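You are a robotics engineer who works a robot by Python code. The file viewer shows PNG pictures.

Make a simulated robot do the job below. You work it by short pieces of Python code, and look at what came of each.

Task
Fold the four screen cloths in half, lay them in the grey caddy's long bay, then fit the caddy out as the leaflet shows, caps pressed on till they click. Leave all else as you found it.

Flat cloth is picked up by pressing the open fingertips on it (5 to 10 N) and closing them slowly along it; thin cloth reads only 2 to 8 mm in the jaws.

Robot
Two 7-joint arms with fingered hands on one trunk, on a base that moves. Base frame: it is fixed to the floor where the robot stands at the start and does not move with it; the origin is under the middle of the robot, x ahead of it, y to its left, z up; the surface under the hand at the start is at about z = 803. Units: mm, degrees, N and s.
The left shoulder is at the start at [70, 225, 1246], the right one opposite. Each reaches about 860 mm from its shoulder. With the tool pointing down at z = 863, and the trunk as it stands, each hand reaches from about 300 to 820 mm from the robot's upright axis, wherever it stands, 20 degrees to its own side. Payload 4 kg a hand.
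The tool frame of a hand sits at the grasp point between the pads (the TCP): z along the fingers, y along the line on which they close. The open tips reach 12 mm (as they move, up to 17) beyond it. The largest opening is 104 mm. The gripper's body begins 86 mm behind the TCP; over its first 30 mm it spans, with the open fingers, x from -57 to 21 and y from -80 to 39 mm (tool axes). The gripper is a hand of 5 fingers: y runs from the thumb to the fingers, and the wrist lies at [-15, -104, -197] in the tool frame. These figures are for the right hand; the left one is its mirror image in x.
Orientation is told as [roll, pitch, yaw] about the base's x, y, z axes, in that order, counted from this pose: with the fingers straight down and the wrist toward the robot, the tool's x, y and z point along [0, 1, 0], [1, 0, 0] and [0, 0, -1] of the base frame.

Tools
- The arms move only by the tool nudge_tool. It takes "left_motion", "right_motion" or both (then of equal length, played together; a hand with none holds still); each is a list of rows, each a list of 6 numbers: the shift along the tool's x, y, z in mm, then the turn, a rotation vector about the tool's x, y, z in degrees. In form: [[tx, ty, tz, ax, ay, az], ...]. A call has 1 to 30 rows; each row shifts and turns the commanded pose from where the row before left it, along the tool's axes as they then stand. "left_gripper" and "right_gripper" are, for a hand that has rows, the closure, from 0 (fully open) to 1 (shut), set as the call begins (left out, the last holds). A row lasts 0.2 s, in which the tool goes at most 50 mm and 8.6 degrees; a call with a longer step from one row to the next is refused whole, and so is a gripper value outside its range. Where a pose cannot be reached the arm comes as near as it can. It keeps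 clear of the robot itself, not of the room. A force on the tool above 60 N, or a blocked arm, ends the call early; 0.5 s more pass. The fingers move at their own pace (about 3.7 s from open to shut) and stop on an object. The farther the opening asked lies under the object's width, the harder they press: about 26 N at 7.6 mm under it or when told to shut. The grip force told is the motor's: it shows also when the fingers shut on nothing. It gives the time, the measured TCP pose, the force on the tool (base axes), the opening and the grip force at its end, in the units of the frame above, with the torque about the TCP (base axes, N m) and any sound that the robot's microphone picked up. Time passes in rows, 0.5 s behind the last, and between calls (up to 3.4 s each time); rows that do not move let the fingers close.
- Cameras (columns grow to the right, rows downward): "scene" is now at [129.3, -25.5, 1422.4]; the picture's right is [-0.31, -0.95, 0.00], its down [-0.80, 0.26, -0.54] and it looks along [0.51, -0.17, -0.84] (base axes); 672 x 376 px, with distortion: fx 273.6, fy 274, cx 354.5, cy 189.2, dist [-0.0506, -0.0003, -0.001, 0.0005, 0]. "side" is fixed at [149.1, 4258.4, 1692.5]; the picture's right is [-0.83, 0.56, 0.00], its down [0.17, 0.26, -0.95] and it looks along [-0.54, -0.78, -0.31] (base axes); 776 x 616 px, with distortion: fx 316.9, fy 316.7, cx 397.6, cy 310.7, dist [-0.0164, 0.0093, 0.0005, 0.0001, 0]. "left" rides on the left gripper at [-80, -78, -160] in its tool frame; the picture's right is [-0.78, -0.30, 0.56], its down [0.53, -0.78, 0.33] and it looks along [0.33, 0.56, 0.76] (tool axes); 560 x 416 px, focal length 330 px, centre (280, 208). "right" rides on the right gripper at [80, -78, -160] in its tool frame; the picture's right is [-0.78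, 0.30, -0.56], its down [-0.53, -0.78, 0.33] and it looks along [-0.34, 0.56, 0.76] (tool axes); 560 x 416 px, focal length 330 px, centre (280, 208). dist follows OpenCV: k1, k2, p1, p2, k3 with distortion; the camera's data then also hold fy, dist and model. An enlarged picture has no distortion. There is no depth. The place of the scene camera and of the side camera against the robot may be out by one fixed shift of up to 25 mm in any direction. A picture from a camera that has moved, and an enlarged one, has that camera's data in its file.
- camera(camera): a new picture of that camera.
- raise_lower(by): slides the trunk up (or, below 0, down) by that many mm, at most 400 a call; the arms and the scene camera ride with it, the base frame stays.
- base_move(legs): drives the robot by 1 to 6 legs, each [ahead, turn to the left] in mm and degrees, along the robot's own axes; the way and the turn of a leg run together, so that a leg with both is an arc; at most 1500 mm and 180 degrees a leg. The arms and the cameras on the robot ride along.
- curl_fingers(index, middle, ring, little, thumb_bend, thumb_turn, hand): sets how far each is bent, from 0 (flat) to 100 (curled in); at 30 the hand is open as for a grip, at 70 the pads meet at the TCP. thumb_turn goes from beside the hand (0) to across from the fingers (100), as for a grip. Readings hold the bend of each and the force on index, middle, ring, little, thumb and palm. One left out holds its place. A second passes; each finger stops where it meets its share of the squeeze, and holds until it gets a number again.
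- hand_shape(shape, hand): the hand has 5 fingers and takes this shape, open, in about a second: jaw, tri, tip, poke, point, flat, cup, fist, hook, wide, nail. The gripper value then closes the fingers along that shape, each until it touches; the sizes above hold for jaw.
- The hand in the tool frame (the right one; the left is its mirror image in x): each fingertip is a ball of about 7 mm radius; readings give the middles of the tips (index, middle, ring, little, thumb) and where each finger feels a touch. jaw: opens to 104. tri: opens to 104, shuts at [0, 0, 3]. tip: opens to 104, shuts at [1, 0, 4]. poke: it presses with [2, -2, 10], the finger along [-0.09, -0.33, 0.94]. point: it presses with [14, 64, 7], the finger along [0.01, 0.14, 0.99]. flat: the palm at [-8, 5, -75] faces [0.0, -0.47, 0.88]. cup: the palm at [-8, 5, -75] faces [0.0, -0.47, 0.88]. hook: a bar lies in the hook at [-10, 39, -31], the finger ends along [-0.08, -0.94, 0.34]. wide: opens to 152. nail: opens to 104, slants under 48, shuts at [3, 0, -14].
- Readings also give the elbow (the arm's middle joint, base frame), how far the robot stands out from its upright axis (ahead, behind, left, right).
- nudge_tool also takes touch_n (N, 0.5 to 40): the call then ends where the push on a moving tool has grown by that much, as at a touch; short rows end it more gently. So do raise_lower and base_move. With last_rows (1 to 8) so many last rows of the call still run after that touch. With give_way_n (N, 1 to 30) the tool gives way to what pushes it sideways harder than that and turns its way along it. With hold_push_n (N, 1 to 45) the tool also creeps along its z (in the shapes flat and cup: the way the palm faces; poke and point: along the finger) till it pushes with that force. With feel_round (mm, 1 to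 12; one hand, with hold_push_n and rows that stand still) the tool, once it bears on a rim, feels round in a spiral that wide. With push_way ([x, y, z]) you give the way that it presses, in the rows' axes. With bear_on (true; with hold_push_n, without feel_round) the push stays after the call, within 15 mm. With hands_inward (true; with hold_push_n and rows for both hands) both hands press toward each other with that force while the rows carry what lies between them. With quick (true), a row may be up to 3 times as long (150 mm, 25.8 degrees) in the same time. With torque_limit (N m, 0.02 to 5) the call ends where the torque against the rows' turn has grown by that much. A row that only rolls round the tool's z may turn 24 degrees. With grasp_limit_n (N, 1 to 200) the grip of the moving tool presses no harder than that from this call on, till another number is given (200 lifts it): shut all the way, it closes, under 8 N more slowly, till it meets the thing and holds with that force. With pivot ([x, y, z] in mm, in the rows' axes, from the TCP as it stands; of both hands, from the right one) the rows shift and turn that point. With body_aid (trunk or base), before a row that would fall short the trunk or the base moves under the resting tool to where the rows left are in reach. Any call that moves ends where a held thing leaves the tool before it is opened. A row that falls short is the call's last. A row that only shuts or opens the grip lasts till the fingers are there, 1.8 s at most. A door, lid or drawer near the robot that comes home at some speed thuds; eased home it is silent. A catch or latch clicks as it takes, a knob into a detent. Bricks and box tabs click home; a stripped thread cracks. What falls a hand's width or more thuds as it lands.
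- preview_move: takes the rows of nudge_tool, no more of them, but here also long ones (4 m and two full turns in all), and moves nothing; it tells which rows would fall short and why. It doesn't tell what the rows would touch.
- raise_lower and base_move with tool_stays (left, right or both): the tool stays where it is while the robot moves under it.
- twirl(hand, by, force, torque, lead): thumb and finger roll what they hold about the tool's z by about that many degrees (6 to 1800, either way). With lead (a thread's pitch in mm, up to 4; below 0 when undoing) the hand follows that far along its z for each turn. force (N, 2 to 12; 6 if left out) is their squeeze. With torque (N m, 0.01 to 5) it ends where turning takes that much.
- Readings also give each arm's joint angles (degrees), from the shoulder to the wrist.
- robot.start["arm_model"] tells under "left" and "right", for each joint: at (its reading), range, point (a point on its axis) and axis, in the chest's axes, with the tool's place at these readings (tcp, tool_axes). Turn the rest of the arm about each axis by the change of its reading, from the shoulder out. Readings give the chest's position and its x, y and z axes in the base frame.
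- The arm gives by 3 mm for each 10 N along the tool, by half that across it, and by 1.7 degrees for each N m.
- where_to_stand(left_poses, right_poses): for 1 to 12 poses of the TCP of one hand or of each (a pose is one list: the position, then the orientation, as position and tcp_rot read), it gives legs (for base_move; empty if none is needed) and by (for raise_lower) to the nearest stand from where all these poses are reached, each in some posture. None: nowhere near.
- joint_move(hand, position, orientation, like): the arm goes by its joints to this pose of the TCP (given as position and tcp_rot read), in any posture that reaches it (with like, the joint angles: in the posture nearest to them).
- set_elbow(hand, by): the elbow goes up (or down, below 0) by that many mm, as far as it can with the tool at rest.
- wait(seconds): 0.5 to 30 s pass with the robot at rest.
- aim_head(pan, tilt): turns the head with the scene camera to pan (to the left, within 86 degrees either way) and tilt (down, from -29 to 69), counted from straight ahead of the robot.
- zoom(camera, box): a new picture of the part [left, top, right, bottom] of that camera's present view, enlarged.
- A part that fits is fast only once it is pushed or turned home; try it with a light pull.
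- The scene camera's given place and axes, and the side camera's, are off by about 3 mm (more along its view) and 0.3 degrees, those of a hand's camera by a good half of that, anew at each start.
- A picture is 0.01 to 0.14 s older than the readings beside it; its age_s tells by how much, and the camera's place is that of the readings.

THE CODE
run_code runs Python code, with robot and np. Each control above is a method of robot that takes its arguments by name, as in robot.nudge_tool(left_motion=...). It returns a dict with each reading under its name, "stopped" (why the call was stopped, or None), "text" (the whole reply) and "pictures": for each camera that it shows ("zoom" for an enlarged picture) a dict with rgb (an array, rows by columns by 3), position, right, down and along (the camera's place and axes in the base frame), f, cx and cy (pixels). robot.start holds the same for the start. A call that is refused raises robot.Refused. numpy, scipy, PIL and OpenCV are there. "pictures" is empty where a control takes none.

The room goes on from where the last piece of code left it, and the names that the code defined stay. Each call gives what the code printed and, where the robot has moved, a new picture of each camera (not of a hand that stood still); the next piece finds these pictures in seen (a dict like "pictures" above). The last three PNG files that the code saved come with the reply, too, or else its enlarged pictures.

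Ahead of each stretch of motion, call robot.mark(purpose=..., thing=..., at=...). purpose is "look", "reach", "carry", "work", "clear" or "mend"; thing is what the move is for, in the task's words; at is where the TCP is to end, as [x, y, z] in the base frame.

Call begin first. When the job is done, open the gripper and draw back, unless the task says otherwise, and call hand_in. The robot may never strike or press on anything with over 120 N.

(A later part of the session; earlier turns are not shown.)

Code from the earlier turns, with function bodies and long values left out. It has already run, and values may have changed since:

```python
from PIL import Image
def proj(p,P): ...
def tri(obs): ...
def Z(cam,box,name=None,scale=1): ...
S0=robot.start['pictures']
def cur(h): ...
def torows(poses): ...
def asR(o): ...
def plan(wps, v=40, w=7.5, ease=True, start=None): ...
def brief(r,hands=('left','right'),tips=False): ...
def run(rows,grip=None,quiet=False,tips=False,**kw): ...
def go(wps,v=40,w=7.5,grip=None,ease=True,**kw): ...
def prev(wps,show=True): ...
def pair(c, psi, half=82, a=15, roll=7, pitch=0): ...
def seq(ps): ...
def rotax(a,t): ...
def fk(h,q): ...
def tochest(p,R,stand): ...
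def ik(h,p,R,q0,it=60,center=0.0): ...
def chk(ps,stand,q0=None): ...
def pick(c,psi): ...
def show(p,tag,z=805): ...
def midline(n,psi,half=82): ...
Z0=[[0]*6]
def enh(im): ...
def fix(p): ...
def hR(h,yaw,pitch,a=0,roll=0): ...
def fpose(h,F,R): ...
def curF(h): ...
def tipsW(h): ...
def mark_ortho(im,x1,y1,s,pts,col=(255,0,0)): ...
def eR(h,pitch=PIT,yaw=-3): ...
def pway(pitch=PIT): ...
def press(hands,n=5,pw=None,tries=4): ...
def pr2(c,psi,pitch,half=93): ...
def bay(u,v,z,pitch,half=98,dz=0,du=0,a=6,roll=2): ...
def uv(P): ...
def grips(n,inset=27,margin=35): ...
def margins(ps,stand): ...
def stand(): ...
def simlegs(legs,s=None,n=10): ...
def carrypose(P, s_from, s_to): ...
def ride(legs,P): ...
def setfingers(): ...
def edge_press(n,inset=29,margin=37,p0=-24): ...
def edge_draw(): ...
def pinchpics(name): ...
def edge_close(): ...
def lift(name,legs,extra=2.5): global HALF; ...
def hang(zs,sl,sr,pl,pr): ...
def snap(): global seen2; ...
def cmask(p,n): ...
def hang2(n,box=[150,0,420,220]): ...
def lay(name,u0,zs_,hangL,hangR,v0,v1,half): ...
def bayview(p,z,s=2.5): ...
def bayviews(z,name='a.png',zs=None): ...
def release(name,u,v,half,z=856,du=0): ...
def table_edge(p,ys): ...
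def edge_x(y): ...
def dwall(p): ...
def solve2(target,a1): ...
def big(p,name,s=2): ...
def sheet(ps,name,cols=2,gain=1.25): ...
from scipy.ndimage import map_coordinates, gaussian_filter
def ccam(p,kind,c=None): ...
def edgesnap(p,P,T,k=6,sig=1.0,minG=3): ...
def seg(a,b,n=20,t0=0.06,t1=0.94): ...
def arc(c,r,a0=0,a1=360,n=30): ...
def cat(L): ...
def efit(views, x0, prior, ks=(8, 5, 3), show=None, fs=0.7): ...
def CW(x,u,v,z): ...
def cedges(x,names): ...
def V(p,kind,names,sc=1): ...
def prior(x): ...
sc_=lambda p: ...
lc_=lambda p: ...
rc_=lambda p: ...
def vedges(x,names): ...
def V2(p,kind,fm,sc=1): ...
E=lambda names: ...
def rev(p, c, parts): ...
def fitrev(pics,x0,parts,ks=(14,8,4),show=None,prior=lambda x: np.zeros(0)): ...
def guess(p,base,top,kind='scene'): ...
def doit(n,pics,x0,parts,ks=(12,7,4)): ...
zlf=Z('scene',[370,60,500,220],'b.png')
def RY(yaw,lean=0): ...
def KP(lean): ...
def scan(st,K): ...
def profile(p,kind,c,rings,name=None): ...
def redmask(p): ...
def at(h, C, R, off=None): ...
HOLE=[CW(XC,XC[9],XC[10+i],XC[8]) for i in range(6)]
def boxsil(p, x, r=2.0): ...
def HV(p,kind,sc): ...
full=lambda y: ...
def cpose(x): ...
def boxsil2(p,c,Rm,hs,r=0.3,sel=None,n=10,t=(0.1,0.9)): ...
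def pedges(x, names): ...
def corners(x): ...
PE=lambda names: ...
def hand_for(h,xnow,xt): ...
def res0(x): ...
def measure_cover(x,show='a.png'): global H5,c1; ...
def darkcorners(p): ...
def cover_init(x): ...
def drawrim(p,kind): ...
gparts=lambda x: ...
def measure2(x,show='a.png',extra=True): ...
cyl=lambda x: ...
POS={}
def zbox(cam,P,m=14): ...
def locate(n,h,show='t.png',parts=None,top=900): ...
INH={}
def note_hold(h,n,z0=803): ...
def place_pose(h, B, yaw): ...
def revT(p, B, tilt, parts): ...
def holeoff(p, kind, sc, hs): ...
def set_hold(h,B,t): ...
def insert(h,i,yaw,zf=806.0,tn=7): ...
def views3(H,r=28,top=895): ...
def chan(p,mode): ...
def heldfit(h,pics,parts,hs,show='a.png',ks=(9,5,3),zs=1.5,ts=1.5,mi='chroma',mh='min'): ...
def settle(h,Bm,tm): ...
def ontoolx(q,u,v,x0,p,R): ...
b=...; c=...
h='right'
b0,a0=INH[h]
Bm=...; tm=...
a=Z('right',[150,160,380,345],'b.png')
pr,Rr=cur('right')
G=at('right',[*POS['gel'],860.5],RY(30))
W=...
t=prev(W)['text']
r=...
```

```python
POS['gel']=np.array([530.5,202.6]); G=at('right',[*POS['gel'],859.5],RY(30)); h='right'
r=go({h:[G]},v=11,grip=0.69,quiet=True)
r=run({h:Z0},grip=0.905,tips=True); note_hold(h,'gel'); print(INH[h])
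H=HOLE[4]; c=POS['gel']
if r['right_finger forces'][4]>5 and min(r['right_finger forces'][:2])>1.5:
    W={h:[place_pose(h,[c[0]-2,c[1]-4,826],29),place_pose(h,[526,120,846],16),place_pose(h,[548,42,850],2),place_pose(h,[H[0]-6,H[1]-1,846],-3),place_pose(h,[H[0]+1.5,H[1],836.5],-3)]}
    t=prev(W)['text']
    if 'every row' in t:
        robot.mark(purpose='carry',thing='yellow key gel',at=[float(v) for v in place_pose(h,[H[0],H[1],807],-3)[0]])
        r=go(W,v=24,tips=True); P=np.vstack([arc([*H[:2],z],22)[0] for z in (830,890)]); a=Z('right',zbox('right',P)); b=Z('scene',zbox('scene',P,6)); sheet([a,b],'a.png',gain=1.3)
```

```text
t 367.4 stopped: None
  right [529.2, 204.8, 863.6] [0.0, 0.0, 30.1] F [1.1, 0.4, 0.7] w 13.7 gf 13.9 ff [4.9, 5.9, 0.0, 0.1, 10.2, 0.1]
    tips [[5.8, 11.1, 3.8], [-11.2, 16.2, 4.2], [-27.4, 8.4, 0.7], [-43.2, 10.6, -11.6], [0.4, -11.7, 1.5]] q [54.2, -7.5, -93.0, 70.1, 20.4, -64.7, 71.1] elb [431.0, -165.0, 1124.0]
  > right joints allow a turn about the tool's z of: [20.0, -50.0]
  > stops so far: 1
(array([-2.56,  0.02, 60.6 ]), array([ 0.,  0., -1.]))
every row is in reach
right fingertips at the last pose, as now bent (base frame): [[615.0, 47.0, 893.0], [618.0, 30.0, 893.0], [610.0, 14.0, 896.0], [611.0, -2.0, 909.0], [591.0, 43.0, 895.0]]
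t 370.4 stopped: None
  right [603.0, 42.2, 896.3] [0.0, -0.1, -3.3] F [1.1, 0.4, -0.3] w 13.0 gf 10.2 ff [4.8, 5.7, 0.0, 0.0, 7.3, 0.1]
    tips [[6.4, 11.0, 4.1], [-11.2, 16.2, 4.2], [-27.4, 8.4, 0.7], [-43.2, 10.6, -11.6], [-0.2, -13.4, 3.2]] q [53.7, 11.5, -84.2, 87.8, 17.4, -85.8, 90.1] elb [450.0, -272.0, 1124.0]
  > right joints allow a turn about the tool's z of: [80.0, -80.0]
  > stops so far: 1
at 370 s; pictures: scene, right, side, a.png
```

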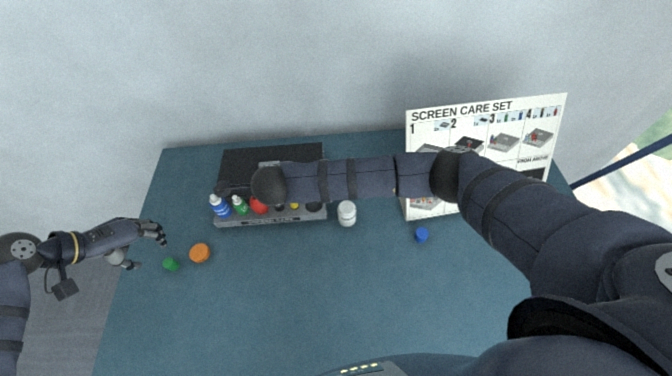

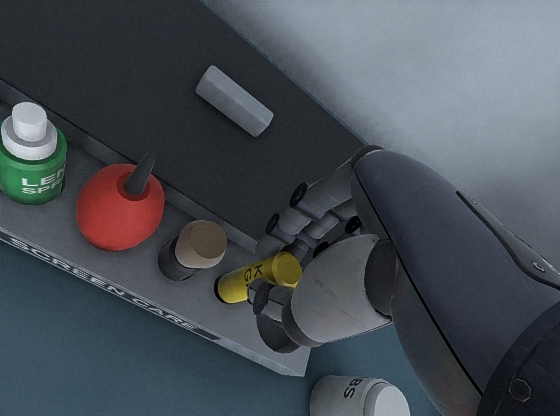

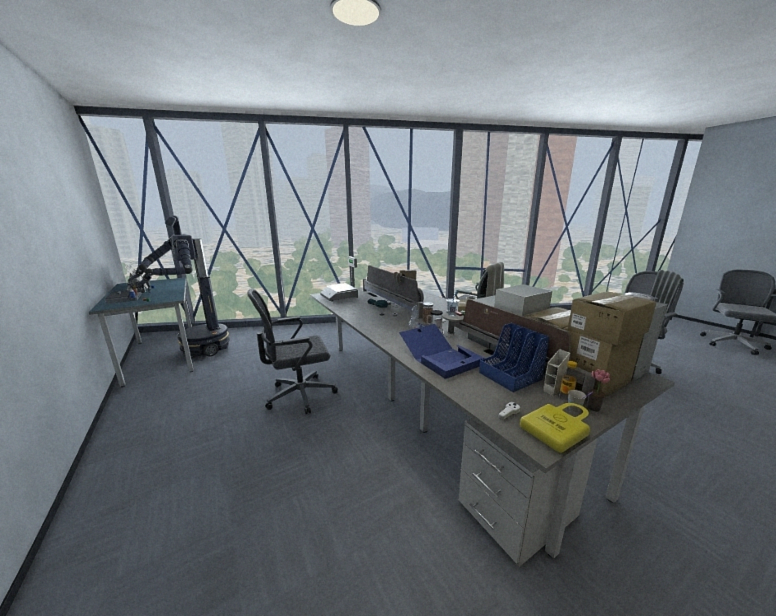

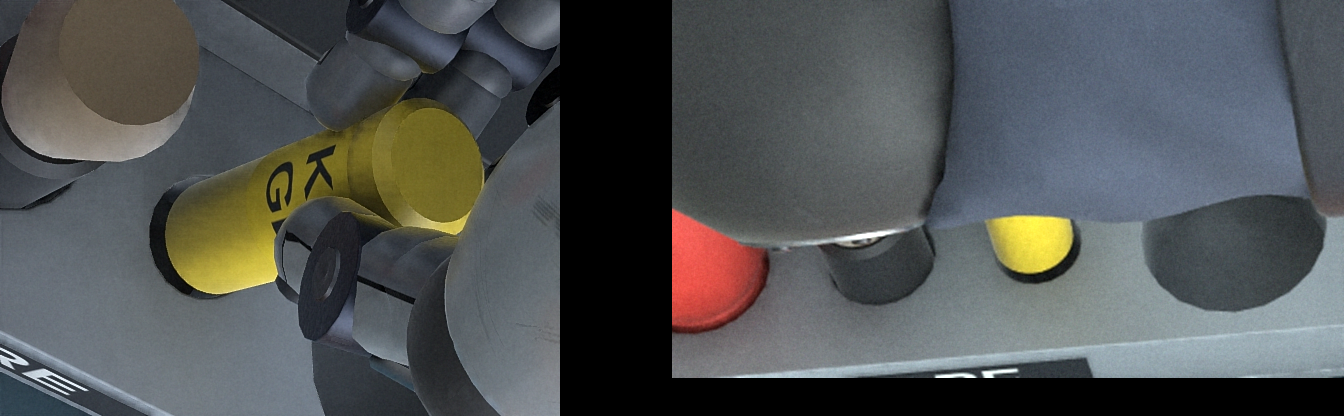

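```python
b0,a0=INH[h]; INH[h]=(b0-[0,0,1.6],a0)
Bm,tm=heldfit(h,[(a,'right',1.2),(b,'scene',1)],([('near',10.5,0,70),('side',10.5,2,45,(-1,)),('side',10.5,2,24,(1,)),('full',8.2,66.3)],[('near',10.5,0,75),('side',10.5,2,9)]),[[(4,65)],[(4,65),(5,70)]],ks=(6,4,3),zs=0.8)
INH[h]=(b0,a0); print('to hole',HOLE[4]-Bm)
if np.linalg.norm((HOLE[4]-Bm)[:2])<2.0 and np.abs(tm).max()<2.0:
    settle(h,Bm,tm*0.7); r=insert(h,4,-3); Z('right',[150,160,380,345],'b.png')
```

```text
right hole shift [1.18 0.15]
  scene hole shift [0.24 0.17]
  base [601.23  39.44 837.52] vs reckoned [-1.75 -0.2   0.22] tilt [0.28 1.15]
to hole [ 1.    0.03 -5.06]
t 372.7 stopped: None
  right [603.0, 41.9, 868.3] [-0.1, -1.0, -2.8] F [0.7, -0.4, 3.1] w 13.0 gf 10.2 ff [5.0, 5.9, 0.0, 0.0, 7.8, 0.0]
  > right joints allow a turn about the tool's z of: [70.0, -70.0]
  > stops so far: 1
base now [602.2   38.97 807.69]
at 373 s; pictures: scene, right, side, a.png, b.png
```

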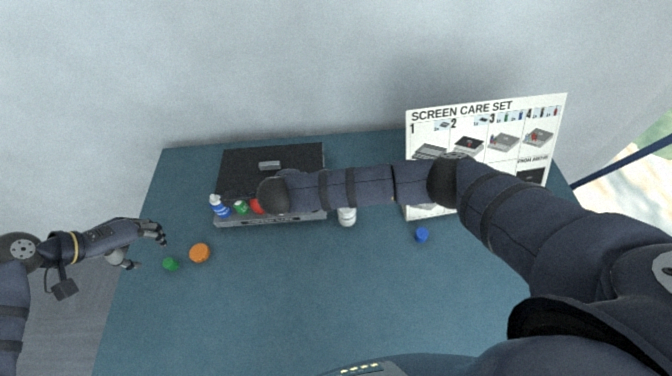

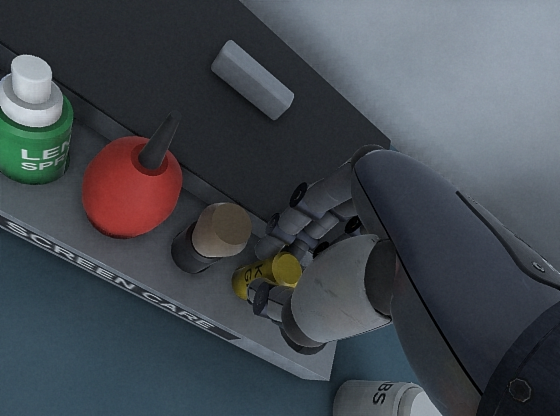

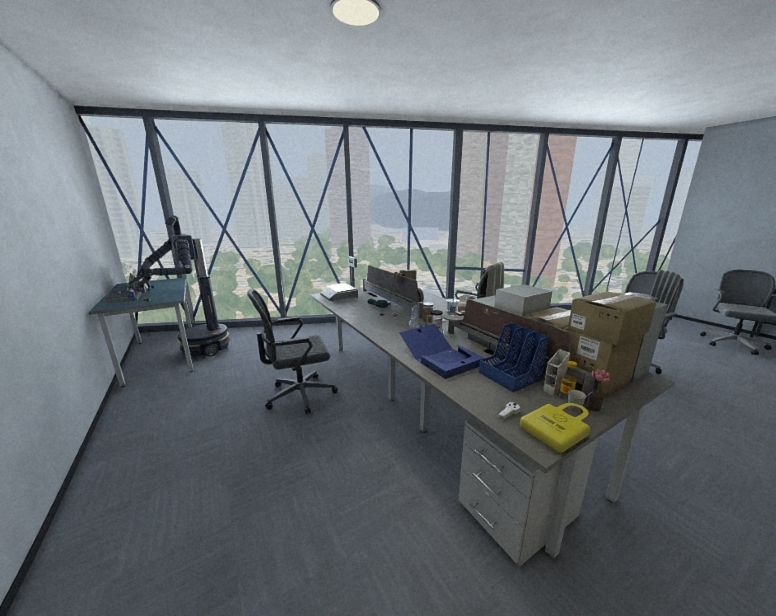

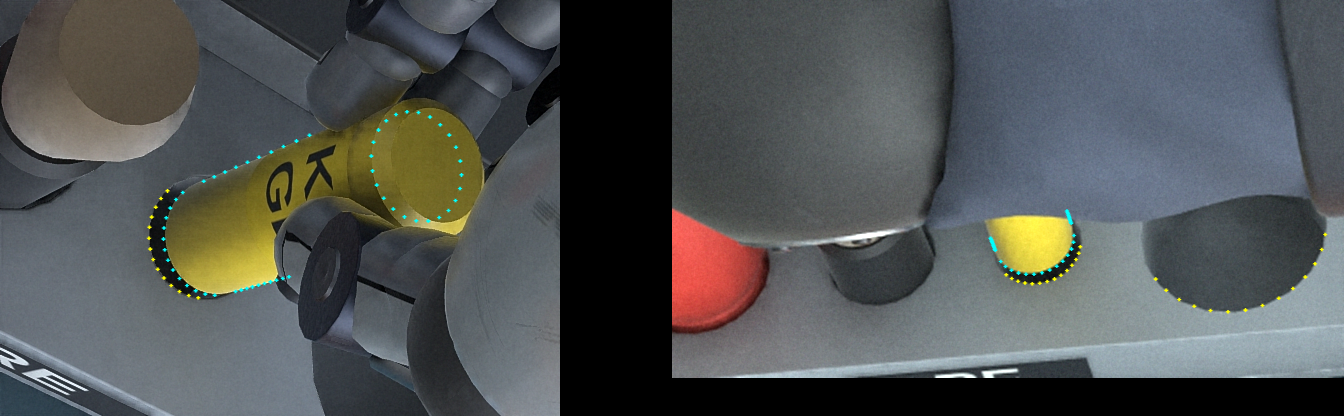

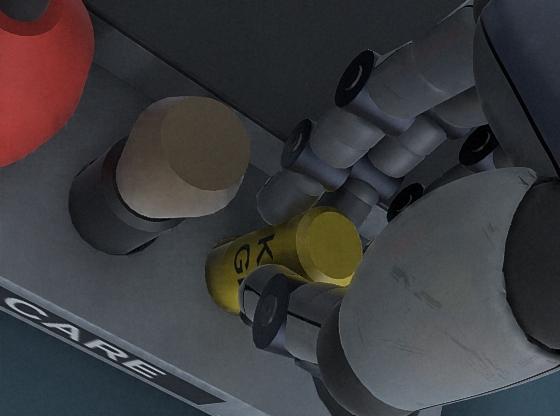

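```python
pr,Rr=cur('right'); G=at('right',[*POS['jar'],863.5],RY(-2))
W={'right':[(pr+[0,0,14],Rr),(pr+[-2,-8,32],RY(-3)),((570,-60,902),RY(-2)),(G[0]+[0,0,22],G[1])]}
t=prev(W)['text']
if 'every row' in t:
    robot.mark(purpose='reach',thing='swabs jar',at=[float(v) for v in G[0]])
    r=run({'right':Z0*2+plan(W,v=22)['right']},grip=0.42,tips=True)
    xb,i1=locate('jar','right',top=872,show='t.png')
    P=np.vstack([arc([*POS['jar'],z],27)[0] for z in (803,872)]); pb=Z('right',zbox('right',P)); q=rc_(pb)
    for nm,r_,z0,kind in (('neck top',20.3,869,'full'),('shoulder',24,856,'near')):
        x=efit([V2(pb,'right',lambda x:rev(q,xb,[(kind,x[0],x[1])]),1.0)],[r_,z0],lambda x:np.array([(x[0]-r_)/2]),ks=(10,6,3)); print(nm,x)
    Image.fromarray(profile(pb,'right',xb,[(24,803),(24,855),(21,858),(20.3,869)])).save('a.png')
```

```text
every row is in reach
right fingertips at the last pose, as now bent (base frame): [[567.0, -91.0, 885.0], [572.0, -108.0, 884.0], [564.0, -124.0, 887.0], [565.0, -140.0, 900.0], [543.0, -96.0, 885.0]]
t 376.7 stopped: None
  right [555.7, -96.6, 888.4] [-0.3, -0.1, -2.3] F [1.5, 0.2, 1.6] w 60.8 gf 0.1 ff [0.1, 0.0, 0.0, 0.1, 0.2, 0.0]
    tips [[5.6, 37.2, 3.9], [-11.4, 36.9, 4.4], [-26.5, 38.0, -0.5], [-43.0, 39.9, -11.8], [-0.5, -38.9, 2.7]] q [49.3, 36.2, -87.1, 112.7, 14.2, -84.3, 93.0] elb [417.0, -411.0, 1134.0]
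  > right joints allow a turn about the tool's z of: [90.0, -70.0]
  > stops so far: 1
48 med 1.27 | 
jar right [557.72 -99.84] [ 1.12 -1.06]
neck top [ 19.67 870.36]
shoulder [ 24.9  858.83]
at 377 s; pictures: scene, right, side, t.png, a.png
```

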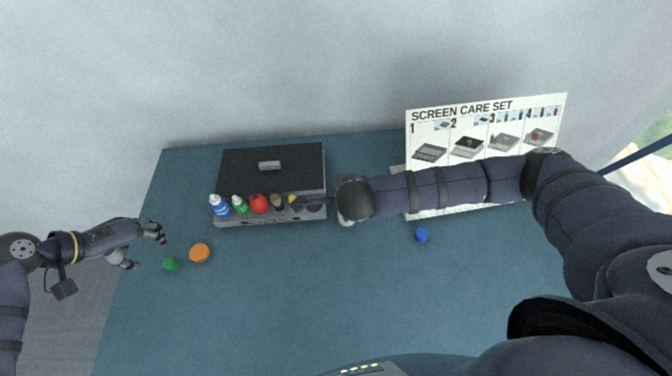

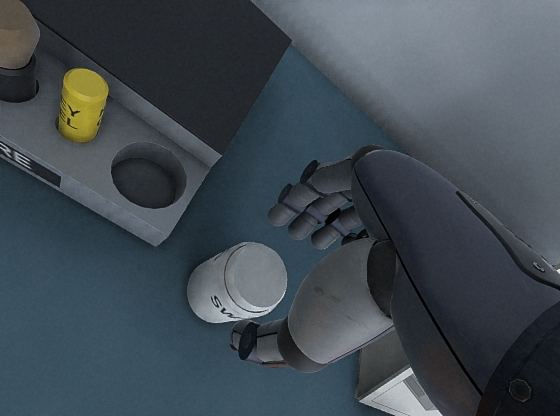

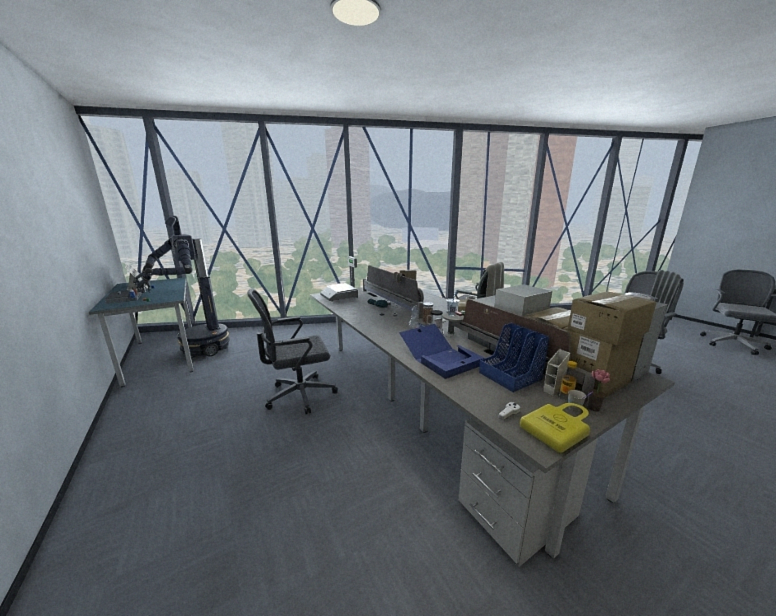

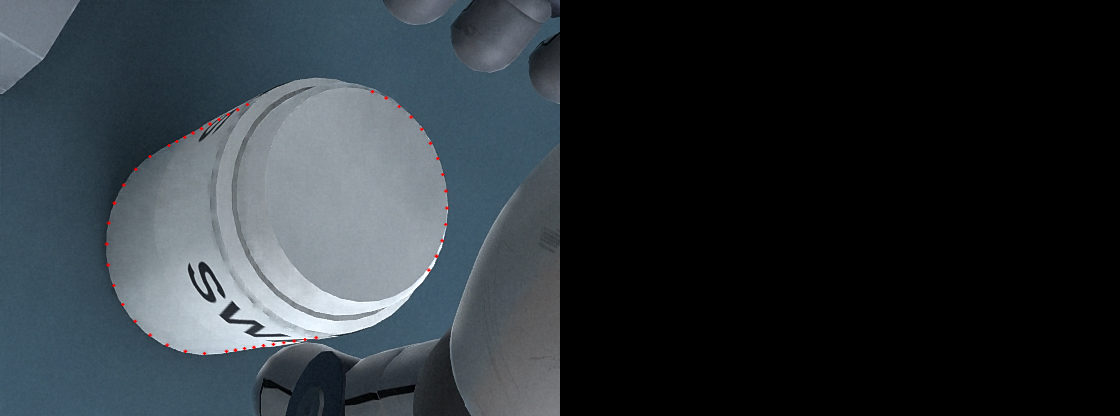

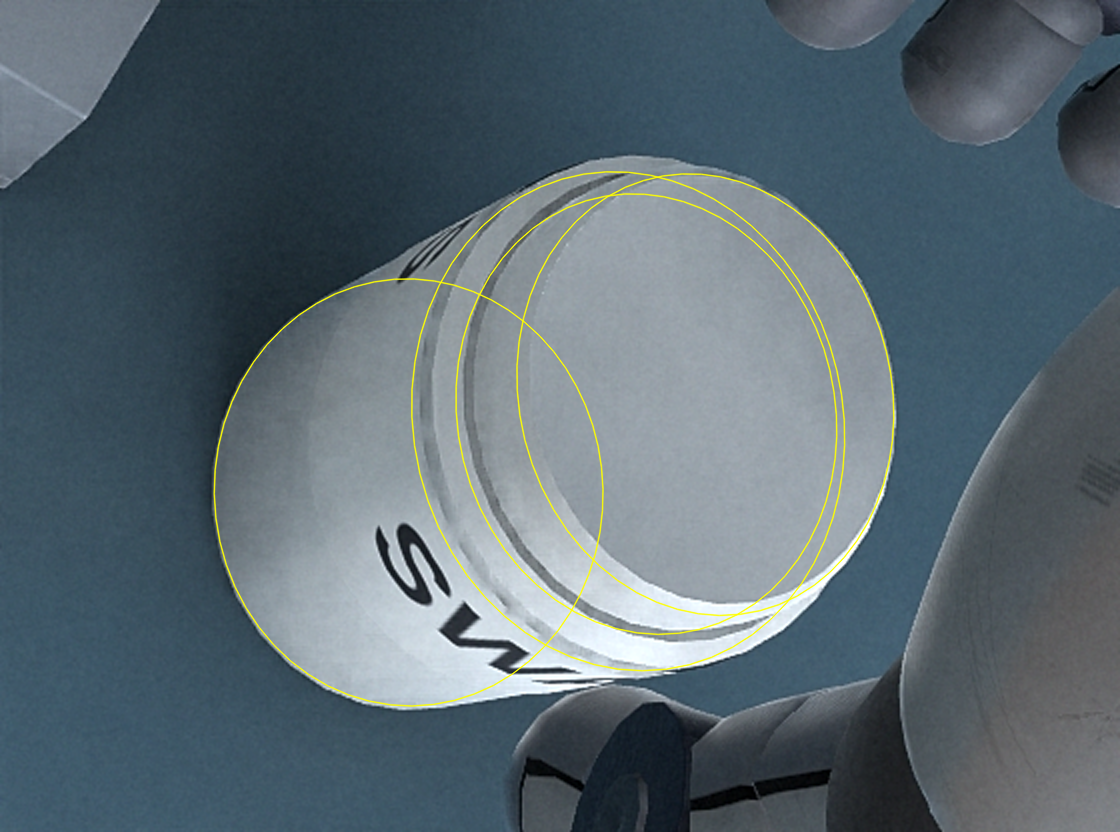

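```python
POS['jar']=np.array([557.5,-99.5]); G=at('right',[*POS['jar'],858.3],RY(-2)); h='right'
r=go({h:[G]},v=11,quiet=True)
r=run({h:Z0},grip=0.635,tips=True); note_hold(h,'jar'); print(INH[h],tipsW(h)[:,2])
H=HOLE[5]; c=POS['jar']
if r['right_finger forces'][4]>7 and min(r['right_finger forces'][:2])>1.5:
    W={h:[place_pose(h,[c[0],c[1],826],-2),place_pose(h,[568,-78,847],-2),place_pose(h,[H[0]-1,H[1]-6,846],-3),place_pose(h,[H[0]+2,H[1],836.5],-3)]}
    t=prev(W)['text']
    if 'every row' in t:
        robot.mark(purpose='carry',thing='swabs jar',at=[float(v) for v in place_pose(h,[H[0],H[1],807],-3)[0]])
        r=go(W,v=18,tips=True); P=np.vstack([arc([*H[:2],z],30)[0] for z in (830,900)]); a=Z('right',zbox('right',P)); b=Z('scene',zbox('scene',P,6)); sheet([a,b],'a.png',gain=1.1)
```

```text
t 379.5 stopped: None
  right [557.8, -96.9, 861.7] [0.1, -0.1, -1.8] F [0.6, -0.5, 1.3] w 41.0 gf 12.9 ff [7.5, 5.0, 0.0, 0.1, 12.3, 0.0]
    tips [[6.5, 27.5, 4.3], [-12.3, 28.8, 4.0], [-26.7, 22.3, 1.3], [-42.2, 25.6, -11.6], [0.7, -27.4, 3.1]] q [47.0, 35.7, -87.8, 108.9, 11.6, -80.2, 93.4] elb [410.0, -410.0, 1124.0]
  > right joints allow a turn about the tool's z of: [90.0, -70.0]
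  > stops so far: 1
(array([-2.71, -0.32, 58.69]), array([ 0.,  0., -1.])) [857.46 857.73 860.39 873.27 858.55]
every row is in reach
right fingertips at the last pose, as now bent (base frame): [[630.0, -7.0, 891.0], [630.0, -24.0, 891.0], [622.0, -39.0, 895.0], [624.0, -54.0, 907.0], [574.0, -10.0, 892.0]]
t 381.9 stopped: None
  right [601.7, -10.4, 894.8] [0.2, 0.4, -2.9] F [0.4, -1.6, -0.9] w 40.3 gf 8.3 ff [4.0, 3.3, 0.0, 0.0, 7.2, 0.0]
    tips [[6.5, 27.5, 4.3], [-12.5, 28.2, 4.0], [-26.7, 22.3, 1.3], [-41.9, 23.9, -12.6], [-0.3, -29.2, 2.1]] q [53.7, 20.8, -84.9, 96.1, 18.7, -84.2, 90.3] elb [448.0, -326.0, 1129.0]
  > right joints allow a turn about the tool's z of: [110.0, -70.0]
  > stops so far: 1
at 382 s; pictures: scene, right, side, a.png
```

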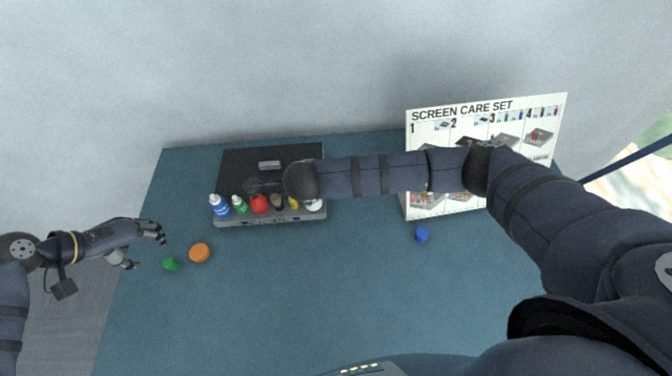

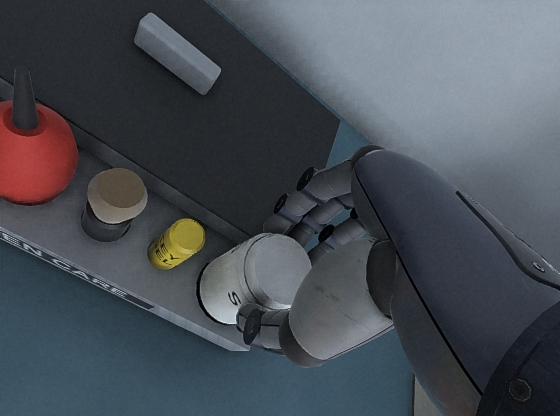

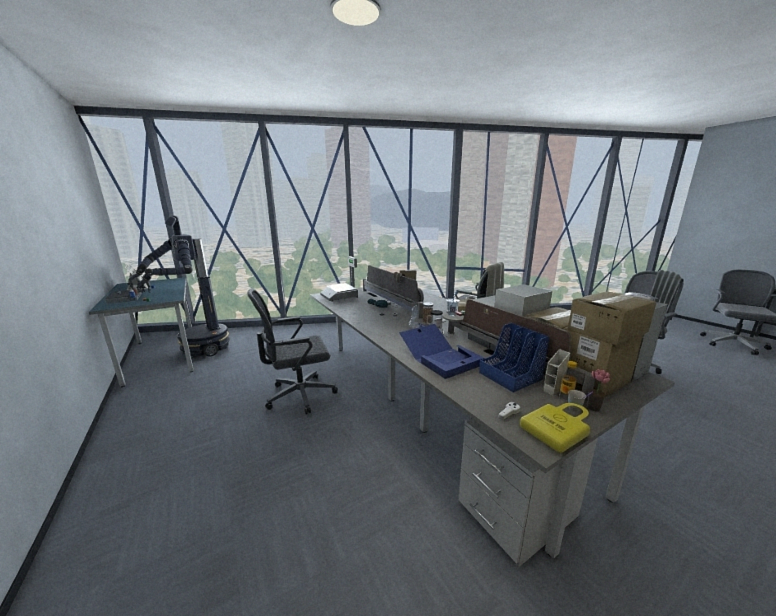

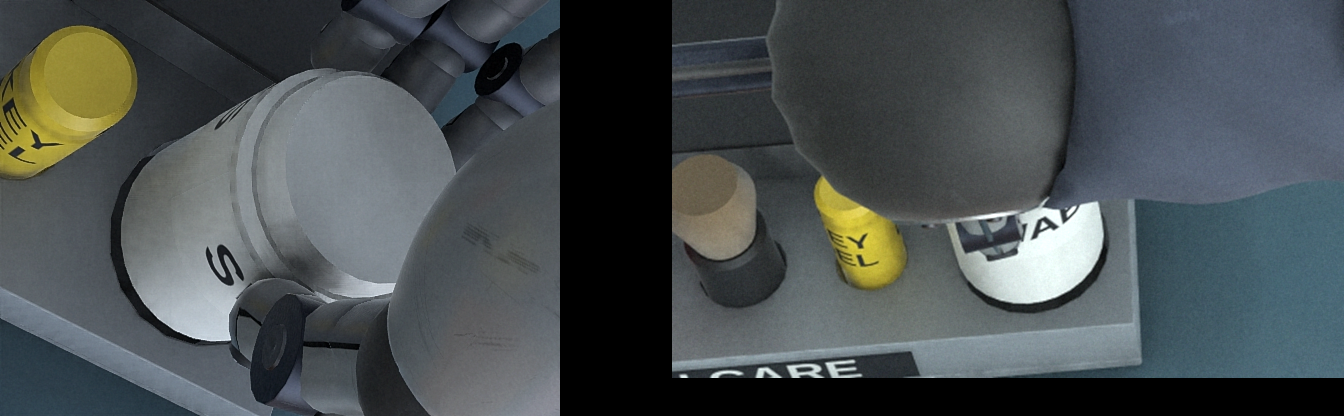

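```python
def edgesnap(p,P,T,k=6,sig=1.0,minG=3):
    if '_g' not in p: p['_g']=np.stack([gaussian_filter(p['rgb'][...,c].astype(float),sig) for c in range(3)])
    q=proj(p,P); t=proj(p,P+0.5*T)-q; t/=np.linalg.norm(t,axis=1)[:,None]; n=np.stack([-t[:,1],t[:,0]],1)
    s=np.arange(-k-1,k+1.01,0.5); G=0
    for o in (-2,-1,0,1,2):
        xy=q[:,None,:]+n[:,None,:]*s[None,:,None]+t[:,None,:]*o
        v=np.stack([map_coordinates(p['_g'][c],[xy[...,1],xy[...,0]],order=1,mode='nearest') for c in range(3)])
        G=G+(v[:,:,2:]-v[:,:,:-2])/5
    G=np.maximum(0,p['_sign']*G.sum(0)/1.7) if '_sign' in p else np.linalg.norm(G,axis=0)
    s=s[1:-1]; i=np.clip(np.argmax(G*(1-0.3*(s/k)**2),1),1,len(s)-2); j=np.arange(len(q))
    a,b,c=G[j,i-1],G[j,i],G[j,i+1]; d=s[i]+0.5*np.clip(0.5*(a-c)/(a-2*b+c-1e-9),-1,1)
    H,W=p['rgb'].shape[:2]; ok=(b>minG)&(q[:,0]>k)&(q[:,0]<W-k)&(q[:,1]>k)&(q[:,1]<H-k)&(np.abs(d)<k-0.3)
    return q+n*d[:,None],n,ok
def chan(p,mode):
    q={k:v for k,v in p.items() if k!='_g'}; r=p['rgb'].astype(float)
    if mode=='chroma': q['rgb']=128+160*(r-r.mean(2,keepdims=True))/(r.mean(2,keepdims=True)+25)
    elif mode=='min': q['rgb']=np.repeat(r.min(2,keepdims=True),3,2)
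    elif mode=='bright': q['_sign']=-1
    elif mode=='dark': q['_sign']=1
    return q
b0,a0=INH[h]; INH[h]=(b0-[0,0,1.3],a0)
Bm,tm=heldfit(h,[(a,'right',1.2),(b,'scene',1)],([('near',24.1,0,72),('arc',19.7,67.2,-150,-90)],[('near',24.1,0,75)]),[[(5,62)],[(5,62)]],ks=(7,4,3),zs=0.8,ts=1.0,mi='bright',mh='dark')
INH[h]=(b0,a0); print('to hole',HOLE[5]-Bm)
if np.linalg.norm((HOLE[5]-Bm)[:2])<2.0 and np.abs(tm).max()<2.0:
    settle(h,Bm,tm*0.5); r=insert(h,5,-3,zf=806.8); print(r.get('right_touch')); Z('right',[150,160,380,345],'b.png')
```

```text
right hole shift [1.78 0.04]
  scene hole shift [0.13 0.28]
  base [598.52 -13.13 838.3 ] vs reckoned [-2.34 -0.26  0.9 ] tilt [-2.08  1.01]
to hole [ 0.4  -0.06 -5.83]
at 382 s; pictures: a.png
```

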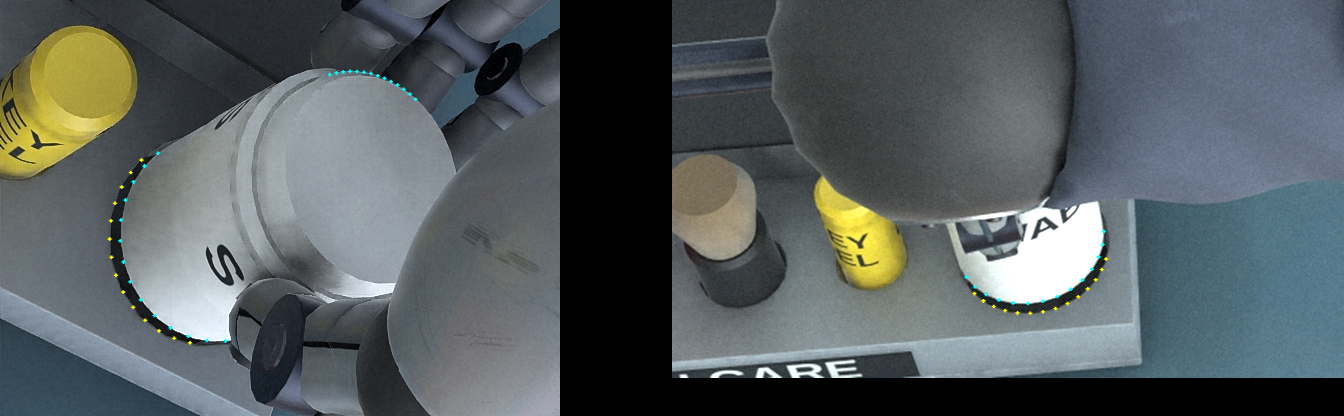

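```python
settle(h,Bm,np.array([0.1,0.5])); r=insert(h,5,-3,zf=806.8); print(r.get('right_touch')); Z('right',[150,160,380,345],'b.png');
```

```text
t 384.1 stopped: None
  right [601.2, -10.8, 866.5] [0.2, -0.1, -2.9] F [1.6, -0.1, 1.7] w 40.3 gf 8.0 ff [4.2, 3.6, 0.1, 0.0, 7.8, 0.0]
  > right joints allow a turn about the tool's z of: [120.0, -70.0]
  > stops so far: 1
base now [598.53 -13.55 807.78]
[[4.7, 23.0, 3.6], [-10.2, 23.8, 4.1], None, None, [-1.4, -23.0, 2.9]]
at 384 s; pictures: scene, right, side, b.png
```

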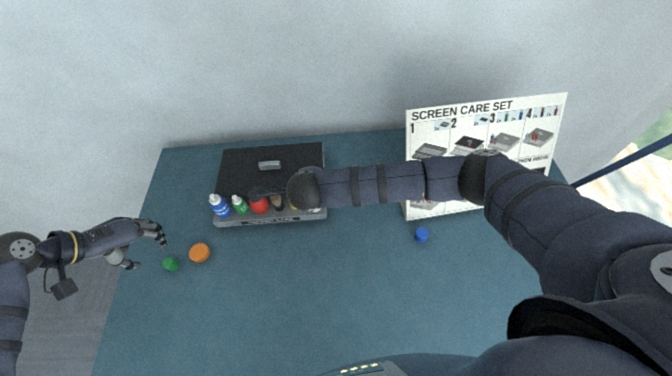

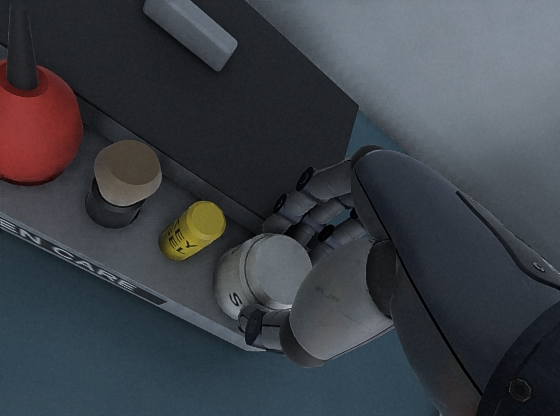

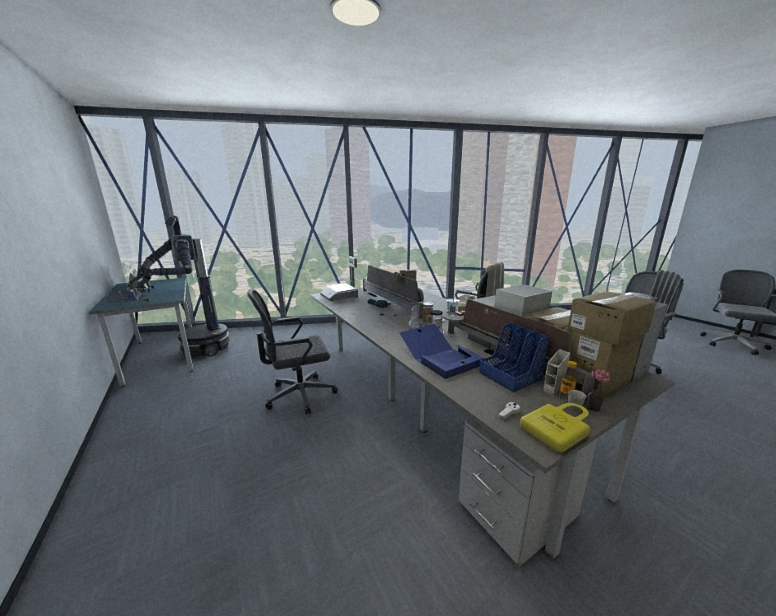

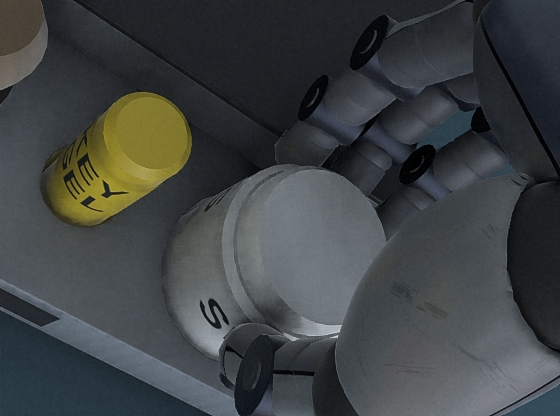

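```python
P=np.vstack([arc([*HOLE[i][:2],z],22)[0] for z in (850,918) for i in (0,1)]); LB=Z('left',zbox('left',P,6))
xg,i1=locate('gcap','left',top=836,show='t.png'); xo,i2=locate('ocap','left',top=820,show='t.png')
X,e=tri([(sc_(zlf),278,59),(sc_(S0['scene']),693/2,112/2)]); print('leaflet top left',X,e)
POS['gcap']=(POS['gcap']+2*xg)/3; POS['ocap']=(POS['ocap']+2*xo)/3
pr,Rr=cur('right'); GR=at('right',[*POS['bcap'],825],RY(45)); GL=at('left',[*POS['gcap'],825],RY(-22))
W={'right':[(pr+[0,0,12],Rr),(pr+[-4,-10,34],RY(0)),((505,-175,900),RY(25)),(GR[0]+[-2,4,48],GR[1]),(GR[0]+[0,0,30],GR[1])],
   'left':[(GL[0]+[0,0,74],RY(-44)),(GL[0]+[0,0,66],RY(-41)),(GL[0]+[0,0,36],RY(-28)),(GL[0]+[0,0,12],GL[1]),GL]}
t=prev(W)['text']
if 'every row' in t:
    robot.mark(purpose='clear',thing='swabs jar',at=[float(v) for v in pr+[-4,-10,34]])
    r=run({'right':Z0},grip=0.55,quiet=True)
    robot.mark(purpose='reach',thing='green cap',at=[float(v) for v in GL[0]])
    r=go(W,v=28,grip={'left':0.62},tips=True)
    xg2,i1=locate('gcap','left',top=836,show='t.png'); xb,i2=locate('bcap','right',top=836,show='t.png'); sheet([i1,i2],'a.png',gain=1)
    SB=Z('scene',[195,180,275,225]); SJ=Z('scene',[270,180,350,225]); sheet([LB,SB,SJ],'b.png',gain=1.1)
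```

```text
48 med 0.51 | 
gcap left [491.69 364.53] [ 2.49 -0.16]
48 med 0.32 | 
ocap left [515.68 297.8 ] [ 2.16 -0.02]
leaflet top left [ 328.12 -101.53 1313.68] [20.5, 20.5]
every row is in reach
left fingertips at the last pose, as now bent (base frame): [[516.0, 345.0, 824.0], [523.0, 361.0, 825.0], [529.0, 376.0, 829.0], [537.0, 389.0, 842.0], [460.0, 375.0, 826.0]]
right fingertips at the last pose, as now bent (base frame): [[484.0, -258.0, 854.0], [497.0, -270.0, 854.0], [503.0, -286.0, 858.0], [515.0, -295.0, 870.0], [448.0, -303.0, 855.0]]
t 388.5 stopped: None
  right [468.7, -282.0, 858.2] [0.1, 0.0, 44.9] F [0.4, -0.3, 0.0] w 47.5 gf 0.1 ff [0.1, 0.1, 0.0, 0.1, 0.0, 0.1]
    tips [[6.0, 30.8, 3.8], [-10.6, 31.0, 4.0], [-27.0, 31.3, -0.1], [-42.4, 32.9, -12.1], [0.3, -32.4, 3.2]] q [47.1, 78.7, -99.5, 119.5, 15.8, -20.3, 49.0] elb [288.0, -574.0, 1255.0]
  left [489.7, 362.3, 828.4] [-0.2, 0.0, -22.2] F [-0.3, 0.4, 1.4] w 38.5 gf 0.1 ff [0.0, 0.0, 0.1, 0.0, 0.1, 0.0]
    tips [[-5.7, 26.4, 4.4], [11.0, 26.8, 4.2], [26.8, 26.1, 0.0], [42.0, 29.4, -12.9], [0.5, -28.4, 3.4]] q [-2.1, 39.5, -4.9, 92.6, 58.0, -54.1, -32.1] elb [91.0, 386.0, 1059.0]
  > left joints allow a turn about the tool's z of: [160.0, -120.0]
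  > right joints allow a turn about the tool's z of: [140.0, 0.0]
  > stops so far: 1
48 med 0.74 | 
gcap left [491.21 364.44] [ 0.35 -0.14]
43 med 0.69 | 
bcap right [ 471.92 -285.28] [ 0.83 -0.85]
at 389 s; pictures: scene, right, left, side, t.png, a.png, b.png
```

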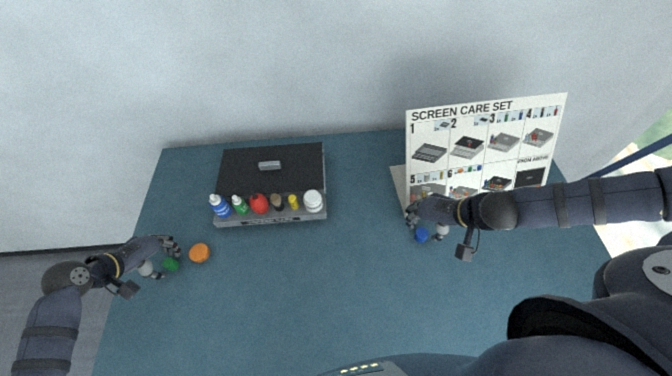

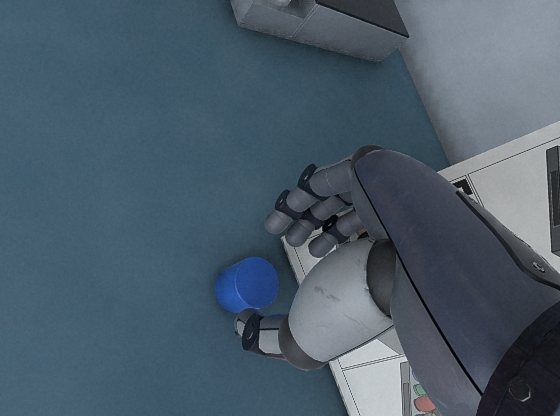

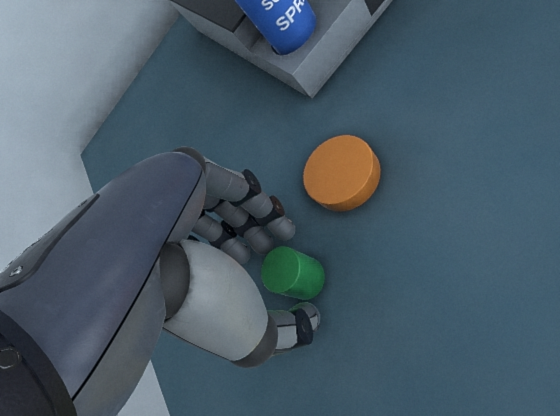

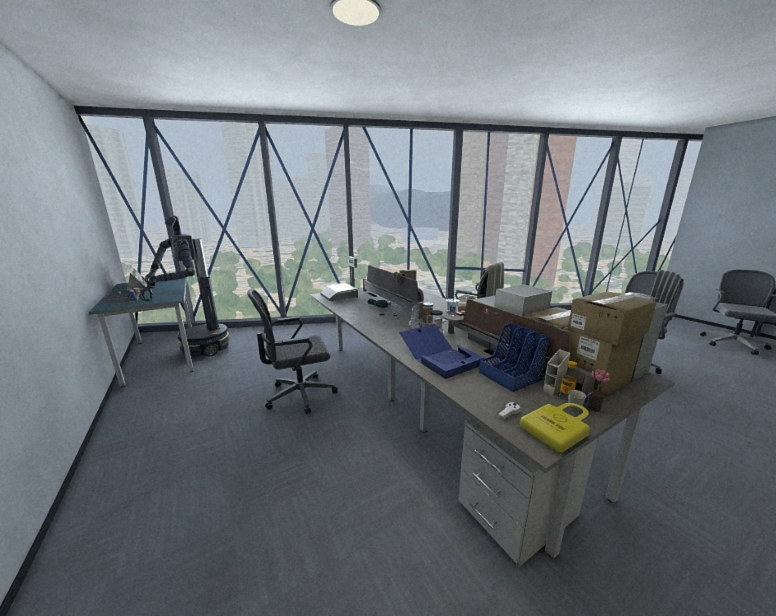

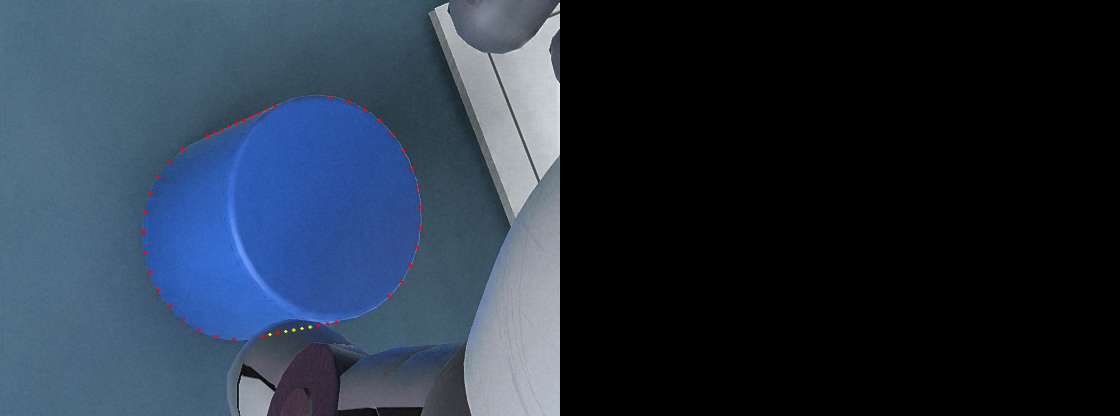

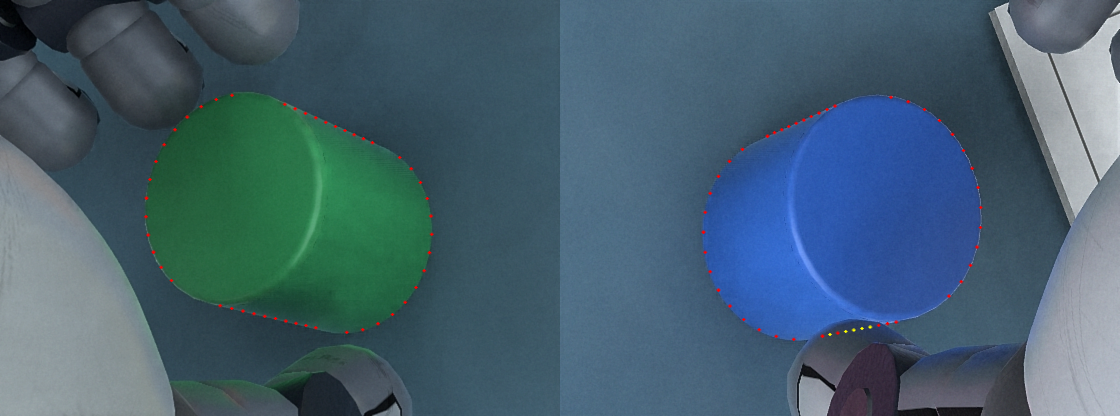

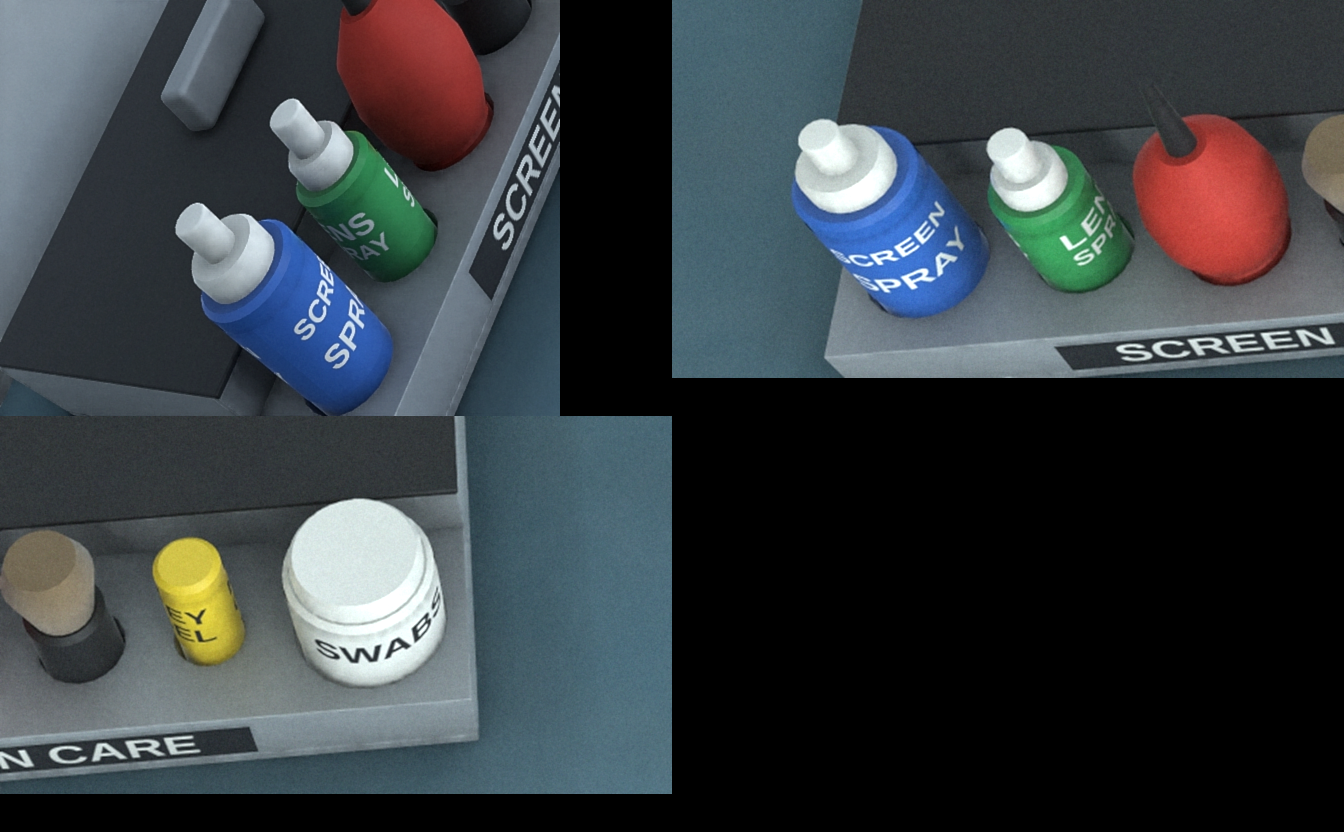

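```python
TOP={}; ims=[]
for n,i,x0 in (('green',1,[0,0,5.5,901.5,10.5,877.3,9.5,886]),('blue',0,[0,0,5.8,914,13.5,890.5,12.5,899])):
    vw=[]
    for p,k,d in ((LB,'left',[1.1,0.4]),(SB,'scene',[0,0.2])):
        q=ccam(p,k); vw.append(V2(p,k,(lambda q,d:lambda x:rev(q,HOLE[i][:2]+x[:2]+d,[('far',x[2],x[3],70),('near',x[4],x[5],80),('near',x[6],x[7],50)]))(q,d),1))
    TOP[n]=efit(vw,x0,lambda x:np.zeros(0),ks=(7,4,3),show='t.png'); print(n,TOP[n]); ims.append(np.array(Image.open('t.png')))
q=sc_(SJ); TOP['jar']=efit([V2(SJ,'scene',lambda x:rev(q,HOLE[5][:2]+x[:2],[('full',x[2],x[3]),('side',24.2,836,860),('near',24.2,832.5,60)]),1)],[0,0,19.7,874.8],lambda x:np.zeros(0),ks=(6,4,3),show='t.png'); print('jar',TOP['jar']); ims.append(np.array(Image.open('t.png')))
sheet(ims,'a.png',cols=1,gain=1)
```

```text
42 med 0.11 | 42 med 0.10 | 
green [ -0.19   0.49   5.71 902.32  10.47 878.59   9.09 888.77]
23 med 0.40 | 42 med 0.25 | 
blue [  1.98   1.19   5.98 911.68  13.72 888.37   9.4  894.57]
56 med 0.55 | 
jar [  0.77  -0.16  19.71 875.86]
at 389 s; pictures: t.png, a.png
```

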